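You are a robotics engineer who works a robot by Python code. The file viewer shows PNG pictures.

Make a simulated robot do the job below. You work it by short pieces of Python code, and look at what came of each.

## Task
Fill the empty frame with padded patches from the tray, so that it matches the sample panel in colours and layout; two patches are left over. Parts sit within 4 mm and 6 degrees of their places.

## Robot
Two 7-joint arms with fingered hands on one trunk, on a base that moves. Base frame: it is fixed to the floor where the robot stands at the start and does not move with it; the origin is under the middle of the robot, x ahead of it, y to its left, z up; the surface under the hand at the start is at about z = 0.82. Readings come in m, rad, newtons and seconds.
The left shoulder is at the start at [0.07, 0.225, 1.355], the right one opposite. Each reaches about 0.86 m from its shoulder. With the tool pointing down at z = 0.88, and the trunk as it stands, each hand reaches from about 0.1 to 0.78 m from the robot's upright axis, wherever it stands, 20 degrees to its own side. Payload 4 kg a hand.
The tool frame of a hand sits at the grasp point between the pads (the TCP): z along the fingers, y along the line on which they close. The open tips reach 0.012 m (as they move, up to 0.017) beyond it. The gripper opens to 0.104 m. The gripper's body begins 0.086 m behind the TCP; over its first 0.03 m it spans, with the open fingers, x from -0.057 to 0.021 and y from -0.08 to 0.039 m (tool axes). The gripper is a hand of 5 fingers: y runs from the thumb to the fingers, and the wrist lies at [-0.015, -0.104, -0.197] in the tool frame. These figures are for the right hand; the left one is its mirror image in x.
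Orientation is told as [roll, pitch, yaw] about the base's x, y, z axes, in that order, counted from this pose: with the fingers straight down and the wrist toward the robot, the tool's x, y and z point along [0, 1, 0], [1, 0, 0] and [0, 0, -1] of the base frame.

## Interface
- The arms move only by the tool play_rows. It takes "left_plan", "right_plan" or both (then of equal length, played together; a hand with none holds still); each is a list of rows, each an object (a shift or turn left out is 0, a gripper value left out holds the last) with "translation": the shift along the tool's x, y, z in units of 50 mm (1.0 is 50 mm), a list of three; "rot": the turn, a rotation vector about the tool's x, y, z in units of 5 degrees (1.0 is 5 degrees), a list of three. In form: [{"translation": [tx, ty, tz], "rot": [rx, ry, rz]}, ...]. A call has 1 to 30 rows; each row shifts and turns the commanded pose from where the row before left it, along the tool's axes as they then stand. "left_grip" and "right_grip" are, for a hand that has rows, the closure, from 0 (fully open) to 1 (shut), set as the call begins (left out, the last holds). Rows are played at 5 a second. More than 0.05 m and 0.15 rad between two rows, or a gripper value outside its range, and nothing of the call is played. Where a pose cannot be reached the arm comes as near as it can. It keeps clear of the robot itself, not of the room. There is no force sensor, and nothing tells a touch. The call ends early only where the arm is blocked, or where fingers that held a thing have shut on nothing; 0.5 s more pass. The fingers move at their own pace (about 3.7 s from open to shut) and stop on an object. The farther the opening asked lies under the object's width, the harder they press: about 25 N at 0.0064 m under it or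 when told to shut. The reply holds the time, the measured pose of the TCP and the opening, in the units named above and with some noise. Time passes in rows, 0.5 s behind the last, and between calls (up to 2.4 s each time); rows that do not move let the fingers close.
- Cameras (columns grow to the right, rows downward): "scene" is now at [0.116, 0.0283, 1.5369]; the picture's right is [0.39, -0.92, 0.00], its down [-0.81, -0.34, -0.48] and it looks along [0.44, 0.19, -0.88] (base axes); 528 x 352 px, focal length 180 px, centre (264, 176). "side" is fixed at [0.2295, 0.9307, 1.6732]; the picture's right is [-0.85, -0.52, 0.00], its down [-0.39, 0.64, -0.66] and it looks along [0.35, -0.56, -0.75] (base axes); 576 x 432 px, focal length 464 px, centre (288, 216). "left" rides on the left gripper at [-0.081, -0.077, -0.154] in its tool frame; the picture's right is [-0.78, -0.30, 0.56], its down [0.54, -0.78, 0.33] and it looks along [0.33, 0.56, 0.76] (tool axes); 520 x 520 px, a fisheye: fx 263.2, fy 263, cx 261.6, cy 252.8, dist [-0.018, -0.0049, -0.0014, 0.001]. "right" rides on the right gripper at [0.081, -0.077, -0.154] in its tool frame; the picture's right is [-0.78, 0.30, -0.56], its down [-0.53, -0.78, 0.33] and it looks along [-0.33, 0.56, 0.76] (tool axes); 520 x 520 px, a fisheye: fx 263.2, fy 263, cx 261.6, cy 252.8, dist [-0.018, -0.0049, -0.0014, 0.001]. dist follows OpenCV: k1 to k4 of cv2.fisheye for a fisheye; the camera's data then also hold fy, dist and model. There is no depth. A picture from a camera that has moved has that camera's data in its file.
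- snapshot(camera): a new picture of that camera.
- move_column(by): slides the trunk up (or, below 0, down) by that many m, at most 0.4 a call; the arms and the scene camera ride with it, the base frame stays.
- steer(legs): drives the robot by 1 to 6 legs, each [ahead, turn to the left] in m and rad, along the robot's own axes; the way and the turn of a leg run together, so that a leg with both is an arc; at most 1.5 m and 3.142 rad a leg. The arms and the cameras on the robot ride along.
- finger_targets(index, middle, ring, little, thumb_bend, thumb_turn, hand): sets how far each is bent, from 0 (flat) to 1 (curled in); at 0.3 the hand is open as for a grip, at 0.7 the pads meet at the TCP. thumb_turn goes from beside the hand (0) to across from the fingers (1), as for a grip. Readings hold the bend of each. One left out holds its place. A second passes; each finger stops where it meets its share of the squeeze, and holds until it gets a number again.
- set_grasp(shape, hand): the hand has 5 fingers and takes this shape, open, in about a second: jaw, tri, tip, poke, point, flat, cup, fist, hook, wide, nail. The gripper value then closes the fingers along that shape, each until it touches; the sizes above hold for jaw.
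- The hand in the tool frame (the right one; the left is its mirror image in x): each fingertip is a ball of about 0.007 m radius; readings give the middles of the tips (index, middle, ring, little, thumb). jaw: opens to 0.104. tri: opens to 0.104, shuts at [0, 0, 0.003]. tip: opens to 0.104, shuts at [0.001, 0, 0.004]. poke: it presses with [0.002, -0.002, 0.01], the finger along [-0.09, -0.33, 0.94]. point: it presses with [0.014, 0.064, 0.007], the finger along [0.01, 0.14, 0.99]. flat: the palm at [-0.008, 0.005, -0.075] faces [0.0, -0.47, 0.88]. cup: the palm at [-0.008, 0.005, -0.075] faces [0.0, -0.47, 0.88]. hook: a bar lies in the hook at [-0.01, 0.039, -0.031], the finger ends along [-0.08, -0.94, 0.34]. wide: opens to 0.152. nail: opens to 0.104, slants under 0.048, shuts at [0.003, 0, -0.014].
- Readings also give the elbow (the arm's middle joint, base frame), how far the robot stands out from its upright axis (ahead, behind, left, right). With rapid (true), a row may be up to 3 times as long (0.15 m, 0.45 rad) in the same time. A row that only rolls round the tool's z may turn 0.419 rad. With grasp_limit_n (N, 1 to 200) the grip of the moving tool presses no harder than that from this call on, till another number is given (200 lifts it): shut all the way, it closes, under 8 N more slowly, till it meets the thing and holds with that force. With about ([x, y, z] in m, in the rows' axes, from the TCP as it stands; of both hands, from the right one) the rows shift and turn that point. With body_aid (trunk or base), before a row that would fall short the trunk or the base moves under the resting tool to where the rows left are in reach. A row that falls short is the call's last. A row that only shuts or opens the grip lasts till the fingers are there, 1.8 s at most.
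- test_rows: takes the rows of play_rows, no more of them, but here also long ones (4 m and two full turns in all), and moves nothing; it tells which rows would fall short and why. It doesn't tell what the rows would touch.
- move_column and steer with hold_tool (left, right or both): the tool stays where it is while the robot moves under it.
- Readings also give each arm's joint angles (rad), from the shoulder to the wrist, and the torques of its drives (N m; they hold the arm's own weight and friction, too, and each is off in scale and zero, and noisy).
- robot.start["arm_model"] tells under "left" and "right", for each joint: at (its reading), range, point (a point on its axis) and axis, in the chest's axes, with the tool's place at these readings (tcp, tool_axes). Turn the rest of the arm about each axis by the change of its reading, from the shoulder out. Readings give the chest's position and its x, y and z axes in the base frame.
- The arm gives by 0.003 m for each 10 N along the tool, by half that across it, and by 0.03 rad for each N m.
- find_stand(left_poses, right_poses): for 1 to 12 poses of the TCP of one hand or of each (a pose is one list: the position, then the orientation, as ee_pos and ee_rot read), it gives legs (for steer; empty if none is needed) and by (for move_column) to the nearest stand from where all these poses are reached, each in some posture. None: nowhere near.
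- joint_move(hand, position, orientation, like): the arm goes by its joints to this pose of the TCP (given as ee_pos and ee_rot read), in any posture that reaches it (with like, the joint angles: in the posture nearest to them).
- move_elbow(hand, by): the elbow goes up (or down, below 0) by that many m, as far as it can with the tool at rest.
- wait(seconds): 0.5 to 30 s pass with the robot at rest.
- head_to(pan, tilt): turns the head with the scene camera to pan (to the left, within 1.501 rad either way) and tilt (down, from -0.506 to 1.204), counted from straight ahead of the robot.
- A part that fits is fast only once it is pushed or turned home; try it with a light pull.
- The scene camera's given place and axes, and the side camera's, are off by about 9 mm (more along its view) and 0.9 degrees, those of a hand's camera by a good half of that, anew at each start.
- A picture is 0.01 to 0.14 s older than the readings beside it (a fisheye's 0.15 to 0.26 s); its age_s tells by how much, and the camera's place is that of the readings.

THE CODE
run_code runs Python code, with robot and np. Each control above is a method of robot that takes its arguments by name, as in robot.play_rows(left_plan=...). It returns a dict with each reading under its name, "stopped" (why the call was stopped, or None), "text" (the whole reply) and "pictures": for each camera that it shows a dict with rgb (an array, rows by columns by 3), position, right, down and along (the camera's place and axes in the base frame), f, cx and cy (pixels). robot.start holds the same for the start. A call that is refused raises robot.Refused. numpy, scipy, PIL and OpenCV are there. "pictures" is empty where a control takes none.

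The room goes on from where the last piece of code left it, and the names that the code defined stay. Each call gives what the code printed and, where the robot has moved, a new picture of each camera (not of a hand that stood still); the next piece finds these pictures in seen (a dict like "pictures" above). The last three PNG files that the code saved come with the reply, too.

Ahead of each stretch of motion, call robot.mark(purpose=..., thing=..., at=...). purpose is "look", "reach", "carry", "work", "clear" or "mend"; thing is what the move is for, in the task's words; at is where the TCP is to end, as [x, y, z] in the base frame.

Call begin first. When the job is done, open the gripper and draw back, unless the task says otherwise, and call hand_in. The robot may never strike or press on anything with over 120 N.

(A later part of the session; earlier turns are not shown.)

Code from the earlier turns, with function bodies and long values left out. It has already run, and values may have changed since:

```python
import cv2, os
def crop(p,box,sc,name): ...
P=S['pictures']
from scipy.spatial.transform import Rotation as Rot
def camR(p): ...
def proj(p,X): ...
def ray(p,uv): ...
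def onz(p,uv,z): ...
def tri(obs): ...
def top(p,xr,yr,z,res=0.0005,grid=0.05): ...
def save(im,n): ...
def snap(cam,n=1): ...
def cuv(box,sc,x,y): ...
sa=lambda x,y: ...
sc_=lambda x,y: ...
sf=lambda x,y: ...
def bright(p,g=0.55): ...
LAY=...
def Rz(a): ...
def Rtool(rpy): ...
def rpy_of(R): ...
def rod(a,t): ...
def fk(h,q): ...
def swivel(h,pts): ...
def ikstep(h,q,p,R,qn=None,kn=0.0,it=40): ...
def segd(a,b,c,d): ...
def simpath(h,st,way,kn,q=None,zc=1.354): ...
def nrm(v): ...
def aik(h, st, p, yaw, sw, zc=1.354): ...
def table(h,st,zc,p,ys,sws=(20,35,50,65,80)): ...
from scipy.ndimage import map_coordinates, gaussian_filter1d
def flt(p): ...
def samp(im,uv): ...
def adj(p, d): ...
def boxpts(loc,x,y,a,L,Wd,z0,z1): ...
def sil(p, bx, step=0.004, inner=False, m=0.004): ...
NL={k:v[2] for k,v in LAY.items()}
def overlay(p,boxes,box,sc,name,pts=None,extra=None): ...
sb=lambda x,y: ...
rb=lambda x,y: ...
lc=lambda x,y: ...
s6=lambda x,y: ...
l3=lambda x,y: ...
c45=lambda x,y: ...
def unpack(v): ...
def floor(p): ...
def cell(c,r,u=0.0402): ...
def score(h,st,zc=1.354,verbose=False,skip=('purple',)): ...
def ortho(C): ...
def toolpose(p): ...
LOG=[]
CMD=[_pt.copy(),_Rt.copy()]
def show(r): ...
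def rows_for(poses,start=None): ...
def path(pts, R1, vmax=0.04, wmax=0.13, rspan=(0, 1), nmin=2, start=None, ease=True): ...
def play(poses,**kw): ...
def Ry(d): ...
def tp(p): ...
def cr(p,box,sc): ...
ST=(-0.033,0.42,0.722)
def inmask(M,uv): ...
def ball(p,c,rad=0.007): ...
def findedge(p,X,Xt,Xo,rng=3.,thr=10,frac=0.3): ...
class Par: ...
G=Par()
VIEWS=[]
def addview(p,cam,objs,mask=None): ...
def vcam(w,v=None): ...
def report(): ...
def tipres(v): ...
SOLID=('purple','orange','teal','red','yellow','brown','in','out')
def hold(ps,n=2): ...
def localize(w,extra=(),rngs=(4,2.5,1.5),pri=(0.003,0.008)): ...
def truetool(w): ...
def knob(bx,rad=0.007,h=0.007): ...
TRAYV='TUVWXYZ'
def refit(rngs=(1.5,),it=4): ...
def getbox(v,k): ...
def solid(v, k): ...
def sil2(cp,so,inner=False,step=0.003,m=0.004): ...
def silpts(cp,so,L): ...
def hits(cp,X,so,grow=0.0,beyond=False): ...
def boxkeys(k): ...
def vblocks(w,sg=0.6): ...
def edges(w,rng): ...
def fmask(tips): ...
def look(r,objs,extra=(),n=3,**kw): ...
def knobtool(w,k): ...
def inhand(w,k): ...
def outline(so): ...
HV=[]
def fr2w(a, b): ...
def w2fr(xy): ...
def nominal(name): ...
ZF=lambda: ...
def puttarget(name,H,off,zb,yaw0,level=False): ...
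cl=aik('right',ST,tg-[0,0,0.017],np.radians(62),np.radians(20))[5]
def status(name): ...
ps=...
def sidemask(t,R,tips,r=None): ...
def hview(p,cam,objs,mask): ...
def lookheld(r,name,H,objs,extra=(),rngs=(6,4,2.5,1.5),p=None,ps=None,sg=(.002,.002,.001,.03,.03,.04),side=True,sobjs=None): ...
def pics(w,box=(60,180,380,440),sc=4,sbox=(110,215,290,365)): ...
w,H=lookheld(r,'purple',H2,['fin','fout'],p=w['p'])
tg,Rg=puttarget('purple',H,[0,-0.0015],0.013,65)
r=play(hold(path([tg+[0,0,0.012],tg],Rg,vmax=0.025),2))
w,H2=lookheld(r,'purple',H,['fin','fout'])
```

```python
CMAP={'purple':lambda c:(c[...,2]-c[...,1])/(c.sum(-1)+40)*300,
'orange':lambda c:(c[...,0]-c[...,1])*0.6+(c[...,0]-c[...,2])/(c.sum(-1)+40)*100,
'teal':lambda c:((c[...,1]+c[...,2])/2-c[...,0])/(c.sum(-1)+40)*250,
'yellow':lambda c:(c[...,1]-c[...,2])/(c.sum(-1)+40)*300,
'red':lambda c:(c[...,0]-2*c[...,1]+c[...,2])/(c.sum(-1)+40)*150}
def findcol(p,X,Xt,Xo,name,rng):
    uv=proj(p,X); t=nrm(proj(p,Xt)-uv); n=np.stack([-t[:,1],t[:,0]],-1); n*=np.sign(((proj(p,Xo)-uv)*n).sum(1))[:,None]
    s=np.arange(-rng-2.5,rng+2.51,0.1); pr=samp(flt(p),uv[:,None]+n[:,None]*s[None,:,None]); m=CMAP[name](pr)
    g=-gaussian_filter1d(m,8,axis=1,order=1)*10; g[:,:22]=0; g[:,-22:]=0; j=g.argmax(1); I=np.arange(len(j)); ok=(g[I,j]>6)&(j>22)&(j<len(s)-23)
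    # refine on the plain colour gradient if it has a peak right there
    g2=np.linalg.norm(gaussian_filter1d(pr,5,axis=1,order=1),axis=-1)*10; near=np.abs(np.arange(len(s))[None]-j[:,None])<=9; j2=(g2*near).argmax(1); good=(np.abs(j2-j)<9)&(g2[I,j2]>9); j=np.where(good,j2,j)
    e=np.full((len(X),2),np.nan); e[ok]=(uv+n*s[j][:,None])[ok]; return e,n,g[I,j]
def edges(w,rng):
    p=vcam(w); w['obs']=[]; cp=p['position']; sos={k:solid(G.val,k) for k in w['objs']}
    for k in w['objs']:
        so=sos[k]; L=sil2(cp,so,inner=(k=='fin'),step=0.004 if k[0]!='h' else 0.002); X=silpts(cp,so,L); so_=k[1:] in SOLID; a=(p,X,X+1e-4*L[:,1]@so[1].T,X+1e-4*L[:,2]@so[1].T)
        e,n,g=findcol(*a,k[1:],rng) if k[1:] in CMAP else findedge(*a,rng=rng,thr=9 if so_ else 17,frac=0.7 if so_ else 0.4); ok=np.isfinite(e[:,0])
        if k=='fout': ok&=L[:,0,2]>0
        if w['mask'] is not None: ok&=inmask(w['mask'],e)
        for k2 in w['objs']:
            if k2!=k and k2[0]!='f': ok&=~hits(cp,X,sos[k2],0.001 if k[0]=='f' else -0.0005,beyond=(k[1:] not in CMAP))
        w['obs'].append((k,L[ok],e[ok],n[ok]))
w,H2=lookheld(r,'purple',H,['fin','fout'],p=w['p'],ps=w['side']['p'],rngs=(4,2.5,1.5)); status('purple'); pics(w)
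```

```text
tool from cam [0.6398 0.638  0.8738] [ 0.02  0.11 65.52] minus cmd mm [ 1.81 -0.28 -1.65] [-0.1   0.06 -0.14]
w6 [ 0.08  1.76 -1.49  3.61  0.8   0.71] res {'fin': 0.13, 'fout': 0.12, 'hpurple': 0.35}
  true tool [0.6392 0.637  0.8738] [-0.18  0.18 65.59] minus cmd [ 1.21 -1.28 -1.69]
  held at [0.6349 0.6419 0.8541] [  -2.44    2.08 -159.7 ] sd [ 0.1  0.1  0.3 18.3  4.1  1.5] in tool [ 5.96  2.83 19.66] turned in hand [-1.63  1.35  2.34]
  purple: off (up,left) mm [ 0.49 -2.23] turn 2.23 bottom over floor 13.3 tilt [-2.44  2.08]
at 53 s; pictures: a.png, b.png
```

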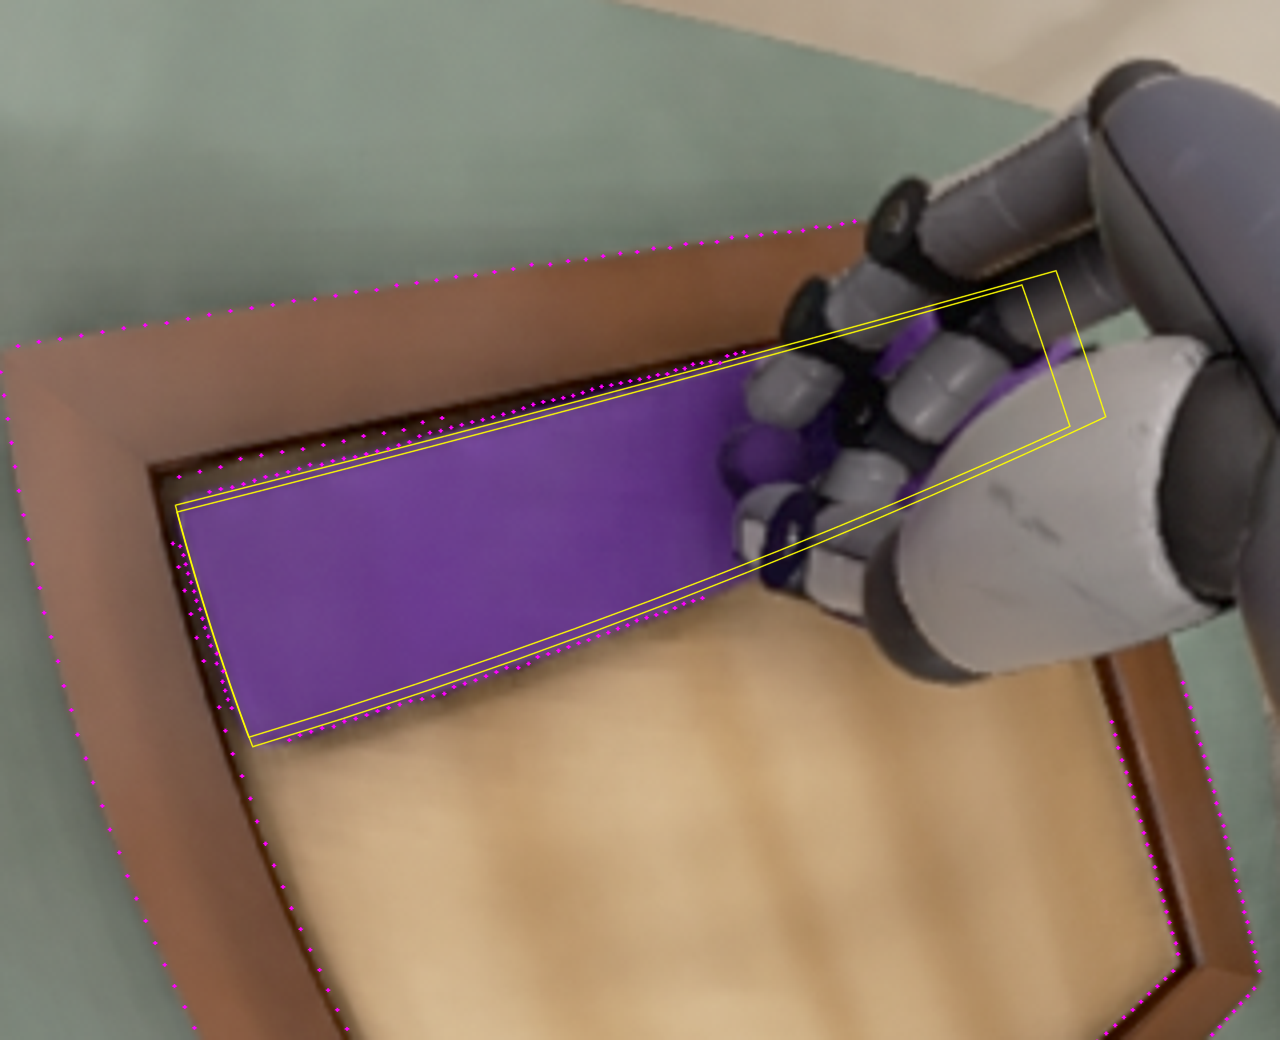

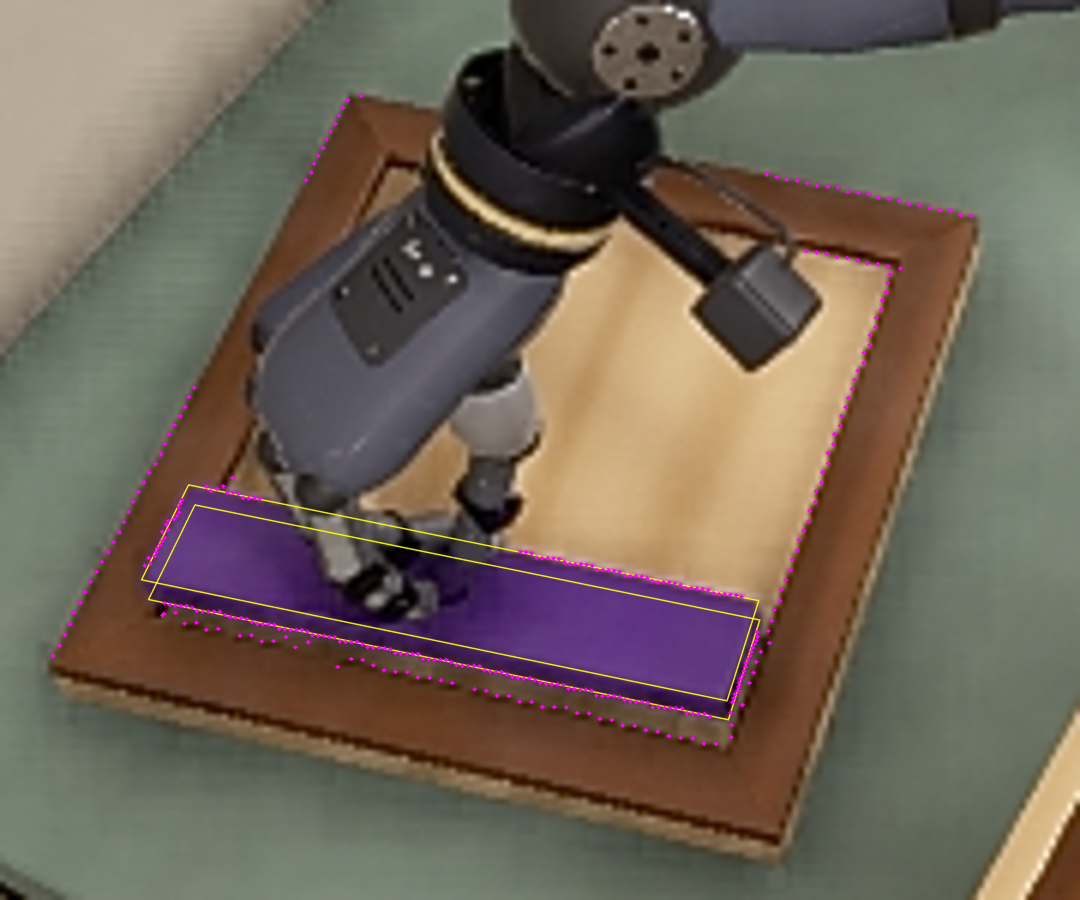

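```python
CMAP={'purple':lambda c:(c[...,2]-c[...,1])*1.3,'orange':lambda c:c[...,0]-(c[...,1]+c[...,2])/2,'teal':lambda c:(c[...,1]+c[...,2])/2-c[...,0],'yellow':lambda c:c[...,1]-c[...,2],'red':lambda c:c[...,0]-c[...,1]}
w,H2=lookheld(r,'purple',H,['fin','fout'],p=w['p'],ps=w['side']['p'],rngs=(4,2.5,1.5)); d,da=status('purple'); H=H2
def servo(name,off,zb,gain=1.0,dyaw=0.0):
    # commanded pose that takes the held patch from its measured pose to the wanted one
    x=G.val['h'+name]; per=np.pi/2 if NL[name]==1 else np.pi; da=(x[5]-G.val['fr'][2]-np.radians(LAY[name][3]+dyaw)+per/2)%per-per/2
    c=np.r_[fr2w(*(nominal(name)+off)),ZF()+zb+0.007]; R1=Rz(-da*gain)@CMD[1]; dc=c-x[:3]; dc[:2]*=gain
    return CMD[0]+CMD[1]@H[0]+dc-R1@H[0],R1
tg,Rg=servo('purple',[0.0004,-0.0025],0.0085); print(np.round((tg-CMD[0])*1e3,2))
robot.mark(purpose='carry',thing='purple patch',at=(tg-[0,0,0.0085]).tolist())
r=play(hold(path([tg],Rg,vmax=0.004),2)); print(r['right_fingertips'],r['right_joint torques'],LOG[-2]['right_joint torques'])
w,H2=lookheld(r,'purple',H,['fin','fout'],rngs=(4,2.5,1.5)); status('purple'); pics(w,box=(80,240,280,400),sc=6)
```

```text
tool from cam [0.6398 0.638  0.8738] [ 0.02  0.11 65.52] minus cmd mm [ 1.81 -0.28 -1.65] [-0.1   0.06 -0.14]
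w8 [ 0.36  2.15 -1.8   5.34  0.75  2.11] res {'fin': 0.13, 'fout': 0.13, 'hpurple': 0.14}
  true tool [0.6393 0.6367 0.8742] [-0.04  0.03 65.58] minus cmd [ 1.35 -1.56 -1.21]
  held at [0.6361 0.6413 0.8521] [  -2.07    1.02 -160.25] sd [ 0.1  0.1  0.3 18.4  4.   1.5] in tool [ 4.85  2.9  22.09] turned in hand [-1.03  0.3   1.78]
  purple: off (up,left) mm [ 1.4  -3.16] turn 1.68 bottom over floor 11.3 tilt [-2.07  1.02]
[-1.3   0.23 -2.82]
t 54.0 stopped None pos [0.6388, 0.6365, 0.8728] rot [-0.11  0.17 64.06] gap 0.0 base [-0.0332, 0.4203, 0.723] chest z 1.356
  q [ 0.569  0.422 -0.389  1.04   0.785 -0.892 -0.394] swivel 37 elbow [0.3888, 0.3206, 1.1103]
[[0.0087, 0.0136, 0.0051], [-0.0091, -0.003, 0.0025], [-0.025, -0.0058, -0.0608], [-0.0372, -0.0071, -0.0669], [0.0013, -0.0112, 0.0028]] [15.65, 5.0, 3.95, 6.87, 0.3, 0.51, 0.15] [15.97, 5.13, 4.16, 7.42, 0.27, 0.59, 0.17]
  tool from cam [0.6377 0.6362 0.8726] [-0.03  0.2  64.25] minus cmd mm [ 1.01 -2.23 -0.07] [-0.19  0.06  0.27]
w10 [ 0.08  1.25 -0.11  5.17  0.89  3.38] res {'fin': 0.12, 'fout': 0.11, 'hpurple': 0.14}
  true tool [0.6376 0.6365 0.8716] [-0.14  0.16 64.25] minus cmd [ 0.99 -1.94 -1.01]
  held at [0.6344 0.6412 0.8499] [  -2.16    1.01 -161.54] sd [ 0.1  0.1  0.3 19.   4.   1.5] in tool [ 4.96  2.83 21.66] turned in hand [-0.25  0.01  0.04]
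  purple: off (up,left) mm [-0.23 -2.79] turn 0.39 bottom over floor 9.1 tilt [-2.16  1.01]
at 54 s; pictures: scene, side, a.png, b.png
```

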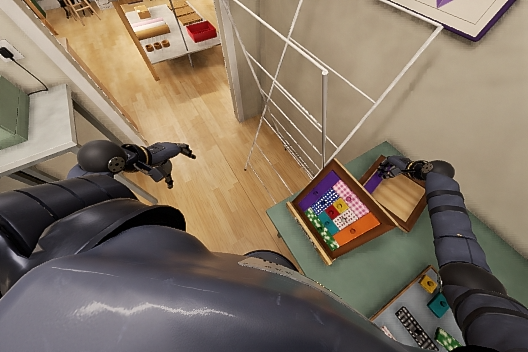

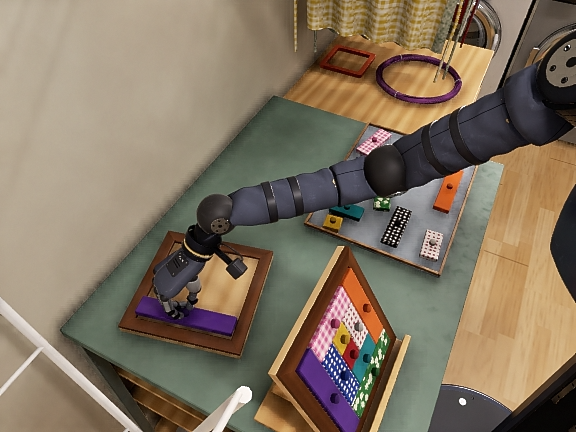

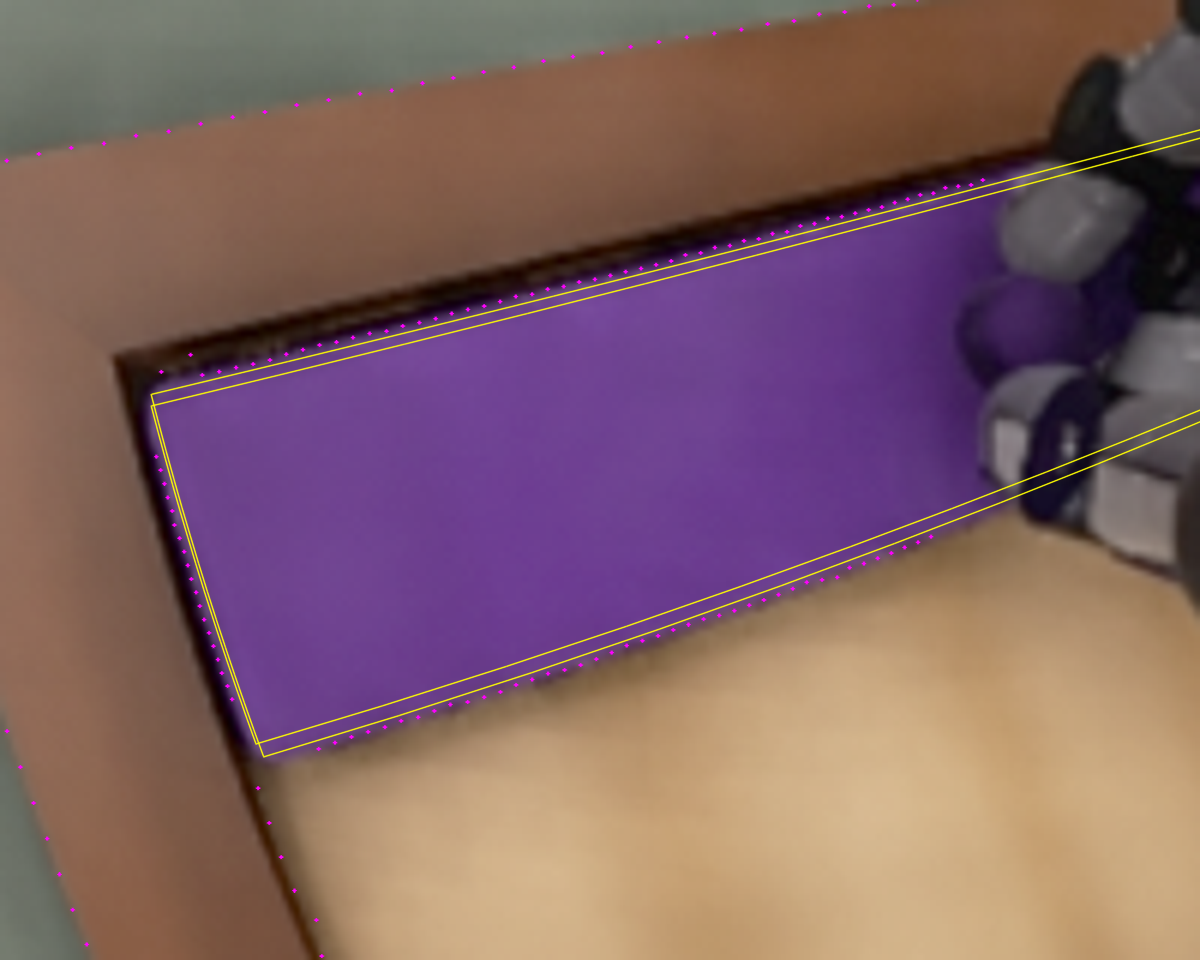

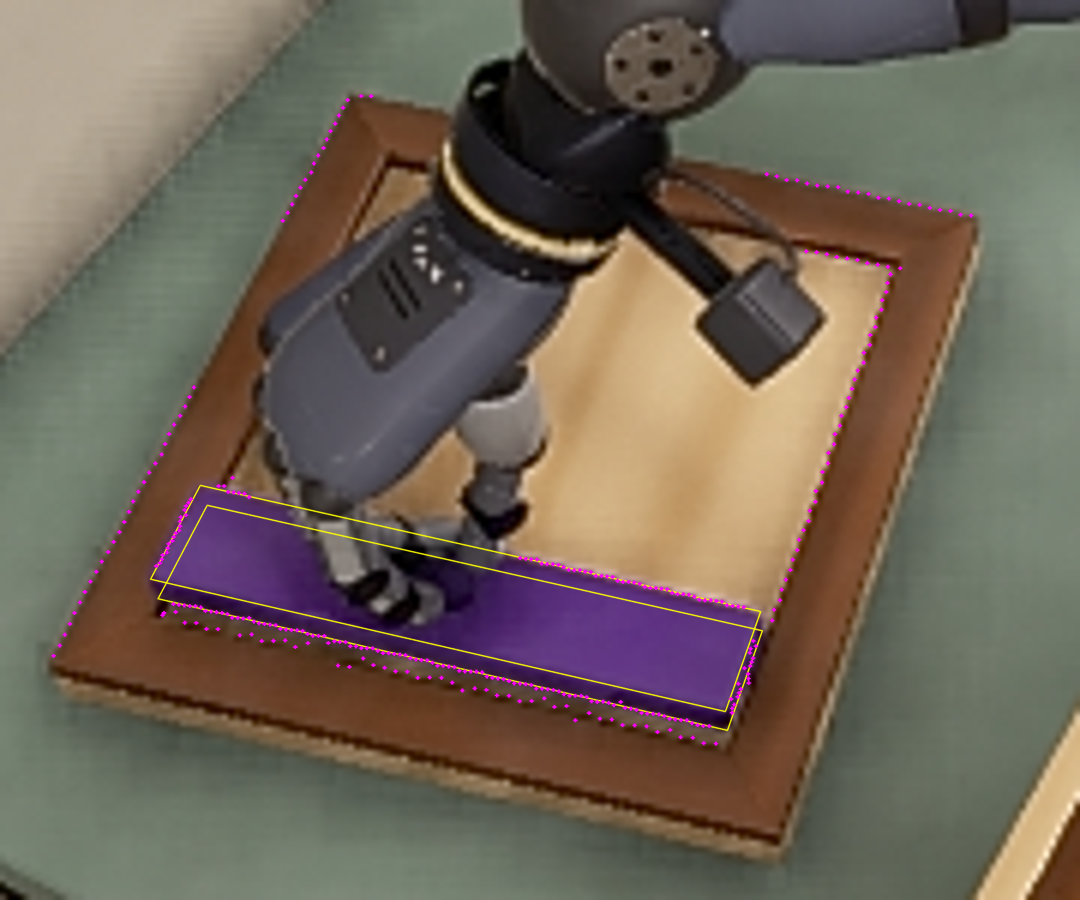

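```python
H=H2; t1,R1=servo('purple',[0.0,-0.0018],0.003); t2,R2=servo('purple',[0.0,0.0007],0.0005)
r=play(hold(path([t1,t2],R2,vmax=0.003),2)); print(r['right_fingertips'],r['right_joint torques'])
w,H2=lookheld(r,'purple',H,['fin','fout'],rngs=(4,2.5,1.5)); status('purple'); pics(w,box=(80,240,280,400),sc=6)
```

```text
t 55.5 stopped None pos [0.6365, 0.6408, 0.8643] rot [-0.11  0.34 63.54] gap 0.0 base [-0.0332, 0.4203, 0.723] chest z 1.356
  q [ 0.572  0.407 -0.393  1.009  0.775 -0.869 -0.394] swivel 37 elbow [0.3883, 0.325, 1.1067]
[[0.0087, 0.0136, 0.0051], [-0.0091, -0.003, 0.0025], [-0.025, -0.0058, -0.0608], [-0.0372, -0.0071, -0.0669], [0.0013, -0.0112, 0.0028]] [16.37, 4.16, 3.62, 7.04, 0.27, 0.44, 0.16]
  tool from cam [0.6358 0.6399 0.8646] [-0.06  0.23 63.64] minus cmd mm [ 0.07 -1.92  0.53] [-0.23  0.05  0.05]
w12 [ 0.1   1.77  0.44  5.36 -0.14  1.68] res {'fin': 0.12, 'fout': 0.13, 'hpurple': 0.15}
  true tool [0.6363 0.6395 0.8636] [ 0.02  0.04 63.73] minus cmd [ 0.52 -2.32 -0.45]
  held at [0.6331 0.6437 0.8436] [  -9.25   -0.5  -161.46] sd [ 0.1  0.1  0.3 15.4  4.2  1.5] in tool [ 4.74  2.37 20.  ] turned in hand [-6.89 -1.53  0.46]
  purple: off (up,left) mm [-0.73  0.07] turn 0.47 bottom over floor 2.7 tilt [-9.25 -0.5 ]
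at 56 s; pictures: scene, right, side, a.png, b.png
```

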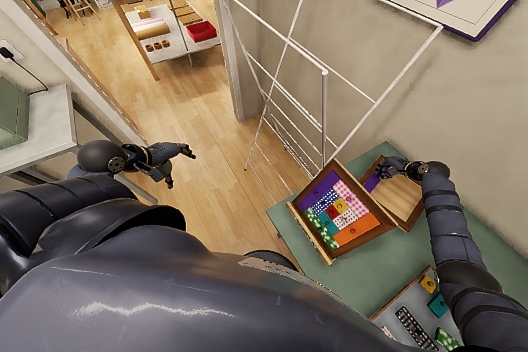

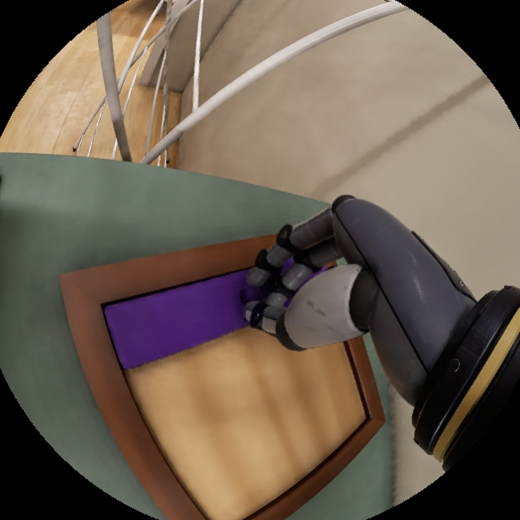

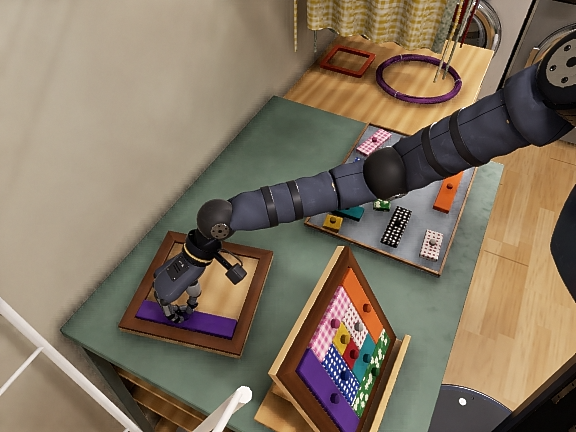

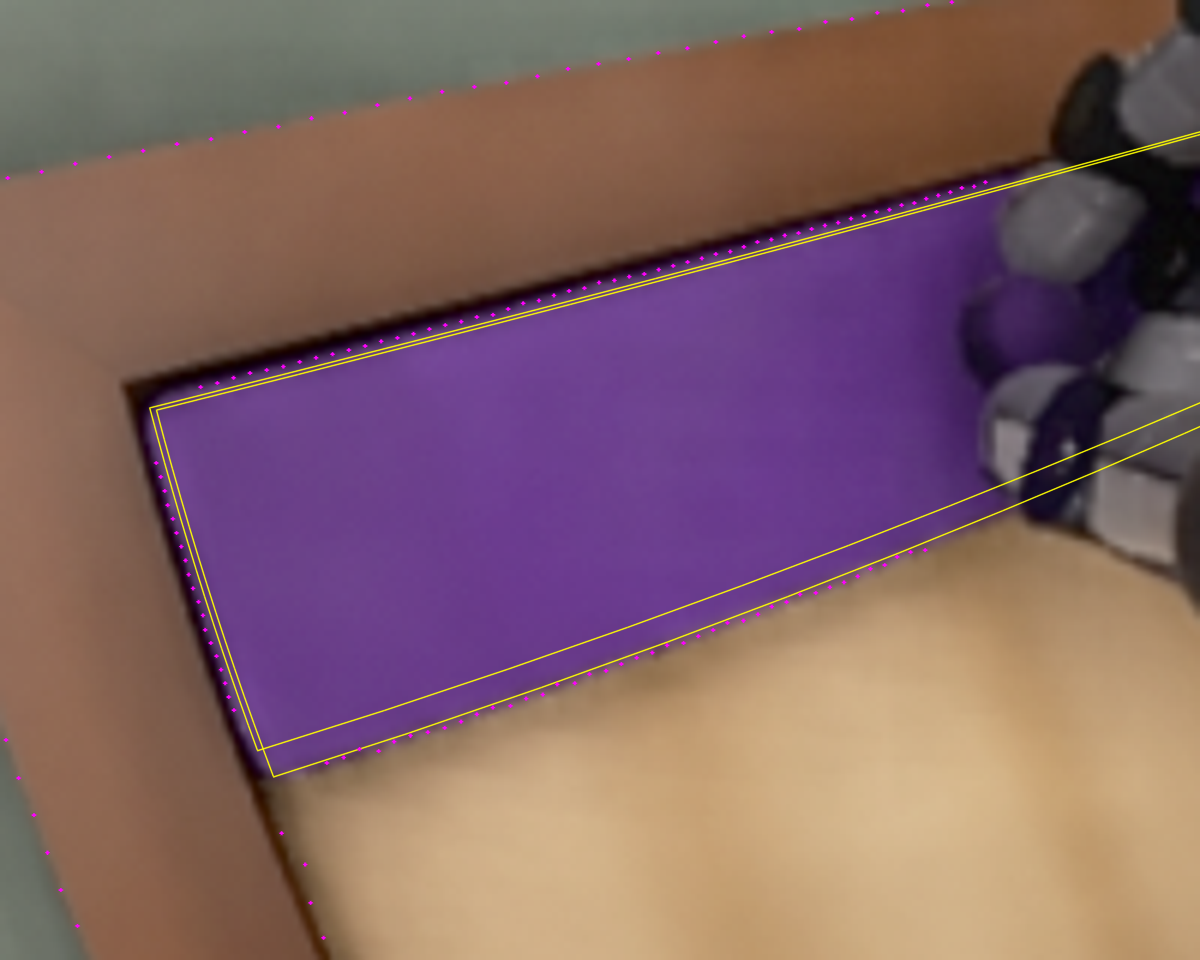

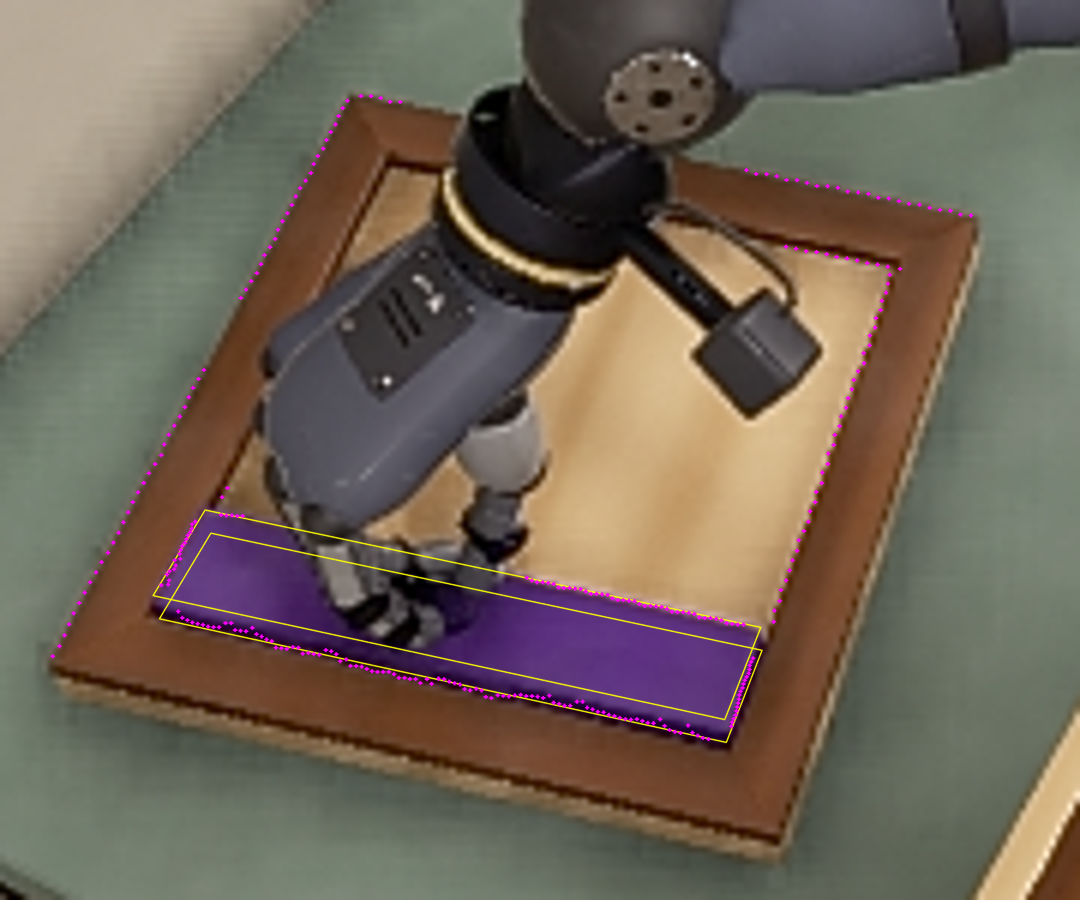

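```python
def rimhid(cp,X,m=0.0015):
    zt=G.val['frd'][2]; s=(zt-cp[2])/(X[:,2]-cp[2]); Y=cp+(X-cp)*s[:,None]; f=G.val['fr']; l=(Y-np.r_[f[:2],0])@Rz(f[2]); a=np.abs(l[:,:2]).max(1)
    return (X[:,2]<zt)&(a>G.val['frd'][0]/2-m)&(a<0.14)
def edges(w,rng):
    p=vcam(w); w['obs']=[]; cp=p['position']; sos={k:solid(G.val,k) for k in w['objs']}
    for k in w['objs']:
        so=sos[k]; L=sil2(cp,so,inner=(k=='fin'),step=0.004 if k[0]!='h' else 0.002); X=silpts(cp,so,L); so_=k[1:] in SOLID; a=(p,X,X+1e-4*L[:,1]@so[1].T,X+1e-4*L[:,2]@so[1].T)
        e,n,g=findcol(*a,k[1:],rng) if k[1:] in CMAP else findedge(*a,rng=rng,thr=9 if so_ else 17,frac=0.7 if so_ else 0.4); ok=np.isfinite(e[:,0])
        if k=='fout': ok&=L[:,0,2]>0
        if k[0]!='f': ok&=~rimhid(cp,X)
        if k[1:] in TEX and k[0]!='T': ok[:]=False
        if w['mask'] is not None: ok&=inmask(w['mask'],e)
        for k2 in w['objs']:
            if k2!=k and k2[0]!='f': ok&=~hits(cp,X,sos[k2],0.003 if k[0]=='f' else -0.0005,beyond=(k[1:] not in CMAP))
        w['obs'].append((k,L[ok],e[ok],n[ok]))
TEX={}
w,H2=lookheld(r,'purple',H,['fin','fout'],p=w['p'],ps=w['side']['p'],rngs=(4,2.5,1.5)); d,da=status('purple'); H=H2
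assert abs(np.degrees(G.val['hpurple'][4]))<1.2 and G.val['hpurple'][2]-0.007-ZF()<0.0025
tg,Rg=servo('purple',[0.0,0.0009],0.0); print(np.round((tg-CMD[0])*1e3,2))
r=play(hold(path([tg],Rg,vmax=0.003),0))
robot.mark(purpose='clear',thing='purple patch',at=(tg+[0,0,0.04]).tolist())
r=play([(tg,Rg)],right_grip=0.74); print(r['right_fingertips'])
r=play(hold(path([tg+[0,0,0.03],tg+[0.02,-0.06,0.045]],Ry(66),vmax=0.025),1))
G.add('Fpurple',np.r_[fr2w(*nominal('purple')),G.val['fr'][2]+np.pi],[0.002,0.002,0.02]); FR={'purple':'Fpurple'}
def seat():
    for k,key in FR.items():
        x=G.val[key]; per=np.pi/2 if NL[k]==1 else np.pi; da=(x[2]-G.val['fr'][2]-np.radians(LAY[k][3])+per/2)%per-per/2; print('  seat',k,np.round((w2fr(x)-nominal(k))*1e3,2),'turn %.2f'%np.degrees(da))
w=look(r,['fin','fout','Fpurple'],['Fpurple'],rngs=(3,2,1.5)); seat()
ws=addview(snap('side',3),'side',['fin','fout','Fpurple'],sidemask(*truetool(w),w['tips'])); w['side']=ws; refit(); seat(); pics(w,box=(40,150,380,500),sc=3.4)
```

```text
tool from cam [0.6358 0.6399 0.8646] [-0.06  0.23 63.64] minus cmd mm [ 0.07 -1.92  0.53] [-0.23  0.05  0.05]
w14 [ 0.11  1.79  0.43  5.42 -0.13  1.75] res {'fin': 0.12, 'fout': 0.13, 'hpurple': 0.14}
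  true tool [0.6361 0.6398 0.8631] [-0.12  0.19 63.75] minus cmd [ 0.36 -2.05 -0.94]
  held at [0.6327 0.6438 0.8428] [  -2.65   -0.03 -161.41] sd [ 0.5  0.2  0.5 26.9  6.5  1.7] in tool [ 4.89  2.09 20.26] turned in hand [-0.51 -1.03  0.59]
  purple: off (up,left) mm [-1.1   0.22] turn 0.53 bottom over floor 2.0 tilt [-2.65 -0.03]
[ 0.8   0.96 -1.98]
t 56.4 stopped None pos [0.6382, 0.6421, 0.8615] rot [-0.06  0.17 63.31] gap 0.0005 base [-0.0333, 0.4203, 0.723] chest z 1.3559
  q [ 0.578  0.4   -0.393  0.997  0.77  -0.862 -0.389] swivel 36 elbow [0.3873, 0.3285, 1.1075]
t 58.4 stopped None pos [0.6369, 0.6418, 0.8633] rot [ 0.    0.17 63.2 ] gap 0.027 base [-0.0332, 0.4203, 0.723] chest z 1.3562
  q [ 0.576  0.4   -0.394  0.997  0.768 -0.86  -0.389] swivel 36 elbow [0.3859, 0.33, 1.11]
[[0.0099, 0.0198, 0.0044], [-0.0086, 0.0197, 0.0047], [-0.0254, -0.0072, -0.0548], [-0.0374, -0.008, -0.062], [-0.0002, -0.0212, 0.0025]]
t 60.1 stopped None pos [0.6581, 0.5814, 0.9065] rot [ 0.23  0.06 65.72] gap 0.0269 base [-0.0332, 0.4203, 0.723] chest z 1.3562
  q [ 0.517  0.557 -0.325  1.168  0.911 -0.986 -0.464] swivel 42 elbow [0.3963, 0.2736, 1.1198]
  tool from cam [0.657  0.5822 0.9076] [ 0.22  0.07 65.77] minus cmd mm [ 0.5  -0.55  0.53] [ 0.02  0.23 -0.23]
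v13 [-1.69  1.9   0.53  3.78  2.26 -0.42] res {'fin': 0.06, 'fout': 0.15, 'Fpurple': 0.3}
  true tool [0.6565 0.5814 0.906 ] [ 0.17 -0.16 65.86] minus cmd [-0.01 -1.38 -1.07]
  seat purple [0.02 0.11] turn 0.40
m_right [-0.0005  0.0025  0.0062 -0.0054 -0.0006  0.0036] [0.0002 0.0002 0.0006 0.0007 0.0007 0.0007]
m_side [ 0.0037 -0.0009 -0.0027  0.0008  0.0066 -0.0042] [0.001  0.0013 0.0009 0.0012 0.0009 0.0007]
dim [0.04   0.0005 0.0142 0.003 ] [0.0001 0.0001 0.0002 0.0001]
ztray [0.826] [0.0007]
fr [0.658  0.568  0.3161] [0.0005 0.0004 0.0008]
frd [0.2011 0.2519 0.8429 0.0075 0.018 ] [0.0003 0.0003 0.0007 0.0002 0.01  ]
b_right [-0.076] [0.0352]
b_side [-0.0693] [0.025]
  seat purple [0.44 0.18] turn 0.34
at 60 s; pictures: scene, right, side, a.png, b.png
```

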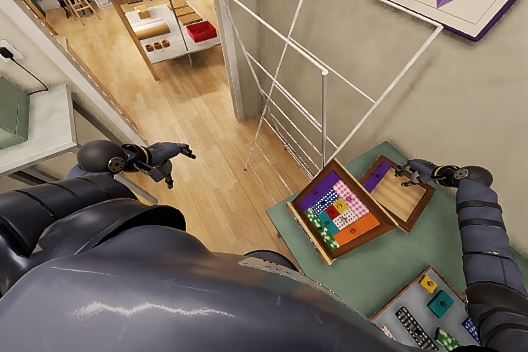

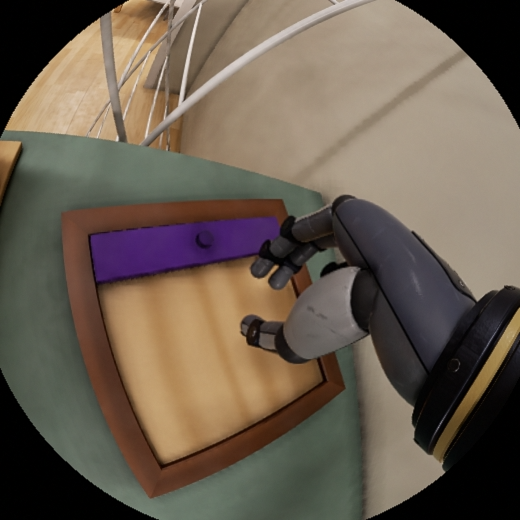

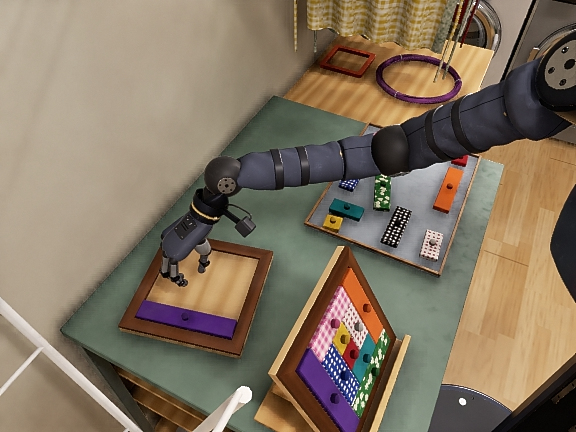

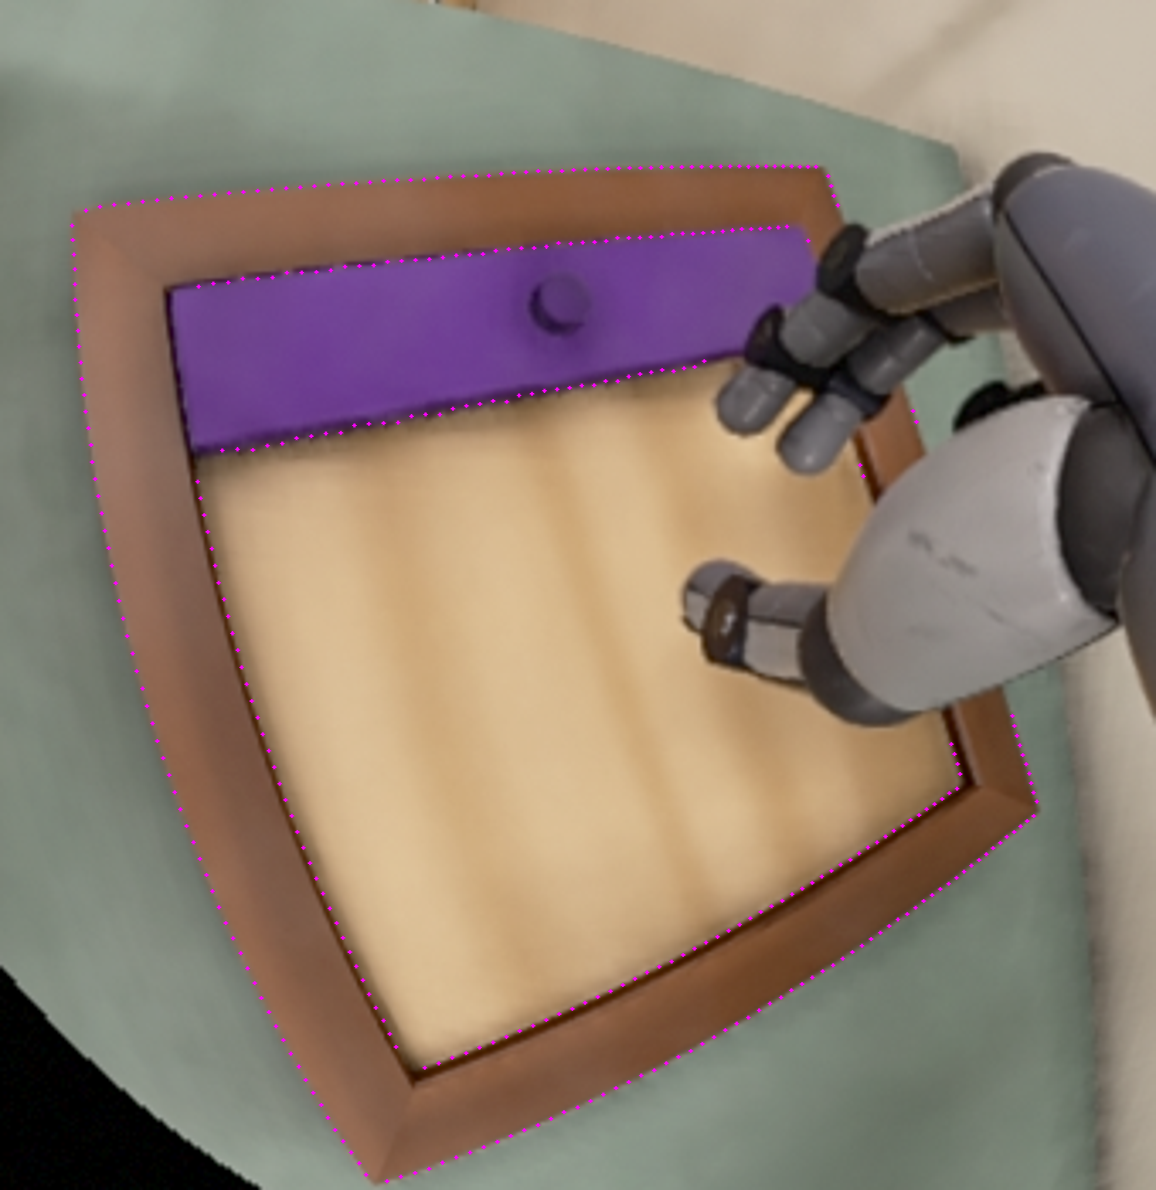

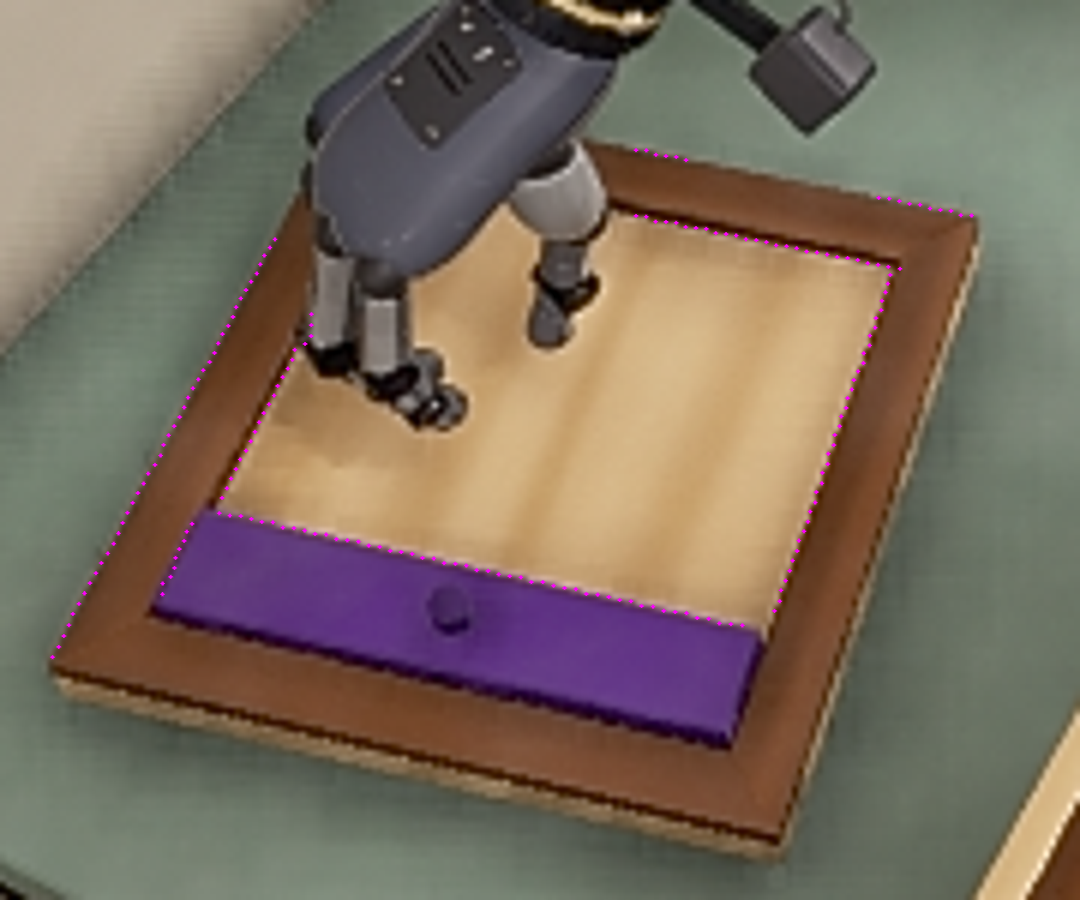

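```python
TRES=0.0004
def texgrid(so,pad=0):
    c,R,hs,rho=so; nu=int(round(hs[0]/0.02))*50+pad; nv=50+pad; U,V=np.meshgrid(np.arange(-nu,nu+1)*TRES,np.arange(-nv,nv+1)*TRES); return U,V
def rectify(w,k,pad=0):
    so=solid(G.val,k); c,R,hs,rho=so; U,V=texgrid(so,pad); X=c+np.stack([U,V,np.full_like(U,hs[2])],-1)@R.T; q=vcam(w); uv=proj(q,X).astype(np.float32)
    im=cv2.remap(flt(q).astype(np.float32),uv[...,0],uv[...,1],cv2.INTER_CUBIC)
    ok=(np.abs(U)<hs[0]-0.0028)&(np.abs(V)<hs[1]-0.0028)&(np.hypot(U,V)>0.009)
    d=(q['position']-c)@R; sh=-d[:2]/d[2]*0.008; ok&=np.hypot(U-sh[0],V-sh[1])>0.009
    if w['mask'] is not None: ok&=inmask(w['mask'],uv.reshape(-1,2)).reshape(U.shape)
    for k2 in w['objs']:
        if k2!=k and k2[0]=='h': ok&=~hits(q['position'],X,solid(G.val,k2),0.001)
    return im,ok
def texmatch(w,k,rng):
    T,Tok=TEX[k[1:]]; m=int(min(11,max(4,rng*2.2))); im,ok=rectify(w,k,m); a=im[...,1]; b=T[...,1]
    if w['cam']=='side': b=cv2.GaussianBlur(b,(0,0),2)
    so=solid(G.val,k); c,R,hs,rho=so; U,V=texgrid(so); h=15; q=vcam(w); loc=[];obs=[]
    for i in (25,42,58,75):
        for j in range(25,T.shape[1]-24,15):
            if not(Tok[i-h:i+h+1,j-h:j+h+1].all() and ok[i+m-h:i+m+h+1,j+m-h:j+m+h+1].all()): continue
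            t=b[i-h:i+h+1,j-h:j+h+1]; gy,gx=np.gradient(t); ev=np.linalg.eigvalsh(np.array([[np.mean(gx*gx),np.mean(gx*gy)],[np.mean(gx*gy),np.mean(gy*gy)]]))
            if ev[0]<6: continue
            s=cv2.matchTemplate(a[i-h:i+h+1+2*m,j-h:j+h+1+2*m],t,cv2.TM_CCOEFF_NORMED); y,x=np.unravel_index(s.argmax(),s.shape)
            if s[y,x]<0.75 or min(x,y)==0 or max(x,y)==2*m: continue
            dx=x-m+0.5*(s[y,x-1]-s[y,x+1])/(s[y,x-1]-2*s[y,x]+s[y,x+1]); dy=y-m+0.5*(s[y-1,x]-s[y+1,x])/(s[y-1,x]-2*s[y,x]+s[y+1,x])
            loc.append([U[i,j],V[i,j]]); obs.append(proj(q,c+R@[U[i,j]+dx*TRES,V[i,j]+dy*TRES,hs[2]]))
    return np.array(loc).reshape(-1,2),np.array(obs).reshape(-1,2)
def findcol(p,X,Xt,Xo,name,rng,low):
    uv=proj(p,X); t=nrm(proj(p,Xt)-uv); n=np.stack([-t[:,1],t[:,0]],-1); n*=np.sign(((proj(p,Xo)-uv)*n).sum(1))[:,None]
    s=np.arange(-rng-3.5,rng+3.51,0.1); pr=samp(flt(p),uv[:,None]+n[:,None]*s[None,:,None]); m=CMAP[name](pr)
    g=-gaussian_filter1d(m,8,axis=1,order=1)*10; g[:,:22]=0; g[:,-30:]=0; j=g.argmax(1); I=np.arange(len(j)); ok=(g[I,j]>6)&(j>22)&(j<len(s)-31)
    g2=np.linalg.norm(gaussian_filter1d(pr,5,axis=1,order=1),axis=-1)*10; d=np.arange(len(s))[None]-j[:,None]; up=np.where(low,16,9)[:,None]; j2=(g2*((d>=-9)&(d<=up))).argmax(1); good=(j2-j>-9)&(j2-j<up[:,0])&(g2[I,j2]>9); j=np.where(good,j2,j); ok&=good|~low
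    e=np.full((len(X),2),np.nan); e[ok]=(uv+n*s[j][:,None])[ok]; return e,n,g[I,j]
def edges(w,rng):
    p=vcam(w); w['obs']=[]; w['tobs']=[]; cp=p['position']; sos={k:solid(G.val,k) for k in w['objs']}
    for k in w['objs']:
        if k[1:] in TEX: w['tobs'].append((k,*texmatch(w,k,rng))); continue
        so=sos[k]; L=sil2(cp,so,inner=(k=='fin'),step=0.004 if k[0]!='h' else 0.002); X=silpts(cp,so,L); so_=k[1:] in SOLID; a=(p,X,X+1e-4*L[:,1]@so[1].T,X+1e-4*L[:,2]@so[1].T); col=k[1:] in CMAP and k[0] not in TRAYV
        e,n,g=findcol(*a,k[1:],rng,L[:,0,2]<0) if col else findedge(*a,rng=rng,thr=9 if so_ else 17,frac=0.7 if so_ else 0.4); ok=np.isfinite(e[:,0])
        if k=='fout': ok&=L[:,0,2]>0
        if k[0]!='f': ok&=~rimhid(cp,X)
        if w['mask'] is not None: ok&=inmask(w['mask'],e)
        for k2 in w['objs']:
            if k2!=k and k2[0]!='f': ok&=~hits(cp,X,sos[k2],0.003 if k[0]=='f' else -0.0005,beyond=not col)
        w['obs'].append((k,L[ok],e[ok],n[ok]))
_vb=vblocks
def vblocks(w,sg=0.6):
    out=_vb(w,sg)
    for k,loc,ob in w.get('tobs',[]):
        def fn(v,k=k,loc=loc,ob=ob):
            if not len(loc): return np.zeros(0)
            c,R,hs,_=solid(v,k); return ((proj(vcam(w,v),c+np.c_[loc,np.full(len(loc),hs[2])]@R.T)-ob)/0.3).ravel()
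        out.append((['m_'+w['cam'],w['key']]+boxkeys(k),fn))
    return out
def localize(w,extra=(),rngs=(4,2.5,1.5),pri=(0.003,0.008)):
    old=G.pri[w['key']]; G.pri[w['key']]=(np.zeros(6),np.array([pri[0]]*3+[pri[1]]*3))
    for rng in rngs:
        edges(w,rng); rr=G.solve(vblocks(w),[w['key']]+list(extra),it=5,c=max(1.0,rng/1.5))
    G.pri[w['key']]=old; print(' ',w['key'],np.round(G.val[w['key']]*1e3,1),'res',{o[0]:(len(x),round(float(np.median(np.abs(x))*(.3 if o[0][1:] in TEX else .6)),2)) for o,x in zip(w['obs']+w['tobs'],rr) if len(x)})
def allpts(w): return np.concatenate([o[2] for o in w['obs']]+[o[2] for o in w['tobs']])
def pics(w,box=(60,180,380,440),sc=4,sbox=(110,215,290,365),which='h'):
    ex=sum([outline(solid(G.val,k)) for k in w['objs'] if k[0] in which],[])
    overlay(bright(vcam(w),.7),[],box,sc,'a.png',allpts(w),extra=ex)
    if 'side' in w: overlay(bright(vcam(w['side']),.8),[],sbox,5,'b.png',allpts(w['side']),extra=ex)
TEX={}; refit((2,1.5,1.5)); seat(); knobtool(VIEWS[11],'Vpurple'); knobtool(VIEWS[12],'Wpurple')
ims=[]
for k,vs in [('green',[4,6,10,12]),('blue',[2,6,10,12]),('pink',[2,10,12,0])]:
    row=[]
    for i in vs:
        im,ok=rectify(VIEWS[i],'T'+k,10); im=np.clip(im,0,255).astype(np.uint8); h,wd=im.shape[:2]; cv2.rectangle(im,(11,11),(wd-12,h-12),(255,255,0),1); cv2.circle(im,(wd//2,h//2),18,(255,255,0),1); row.append(im)
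    ims.append(np.vstack(row))
save(np.hstack(ims),'a.png')
```

```text
m_right [-0.0005  0.0023  0.0062 -0.0061 -0.0004  0.0036] [0.0002 0.0002 0.0006 0.0007 0.0007 0.0007]
m_side [ 0.0035 -0.0014 -0.0025  0.0004  0.0068 -0.0039] [0.001  0.0013 0.0009 0.0011 0.0009 0.0007]
dim [0.04   0.0004 0.0141 0.003 ] [0.0001 0.0001 0.0002 0.0001]
ztray [0.826] [0.0007]
fr [0.6581 0.5679 0.3156] [0.0005 0.0004 0.0008]
frd [0.2012 0.2517 0.8428 0.0072 0.018 ] [0.0003 0.0003 0.0007 0.0002 0.01  ]
b_right [0.0182] [0.0318]
b_side [-0.0261] [0.0237]
  seat purple [ 0.29 -0.05] turn 0.35
  knob foot in tool mm [ 0.78  0.19 10.72]
  knob foot in tool mm [ 4.57  1.81 11.06]
at 60 s; pictures: a.png
```

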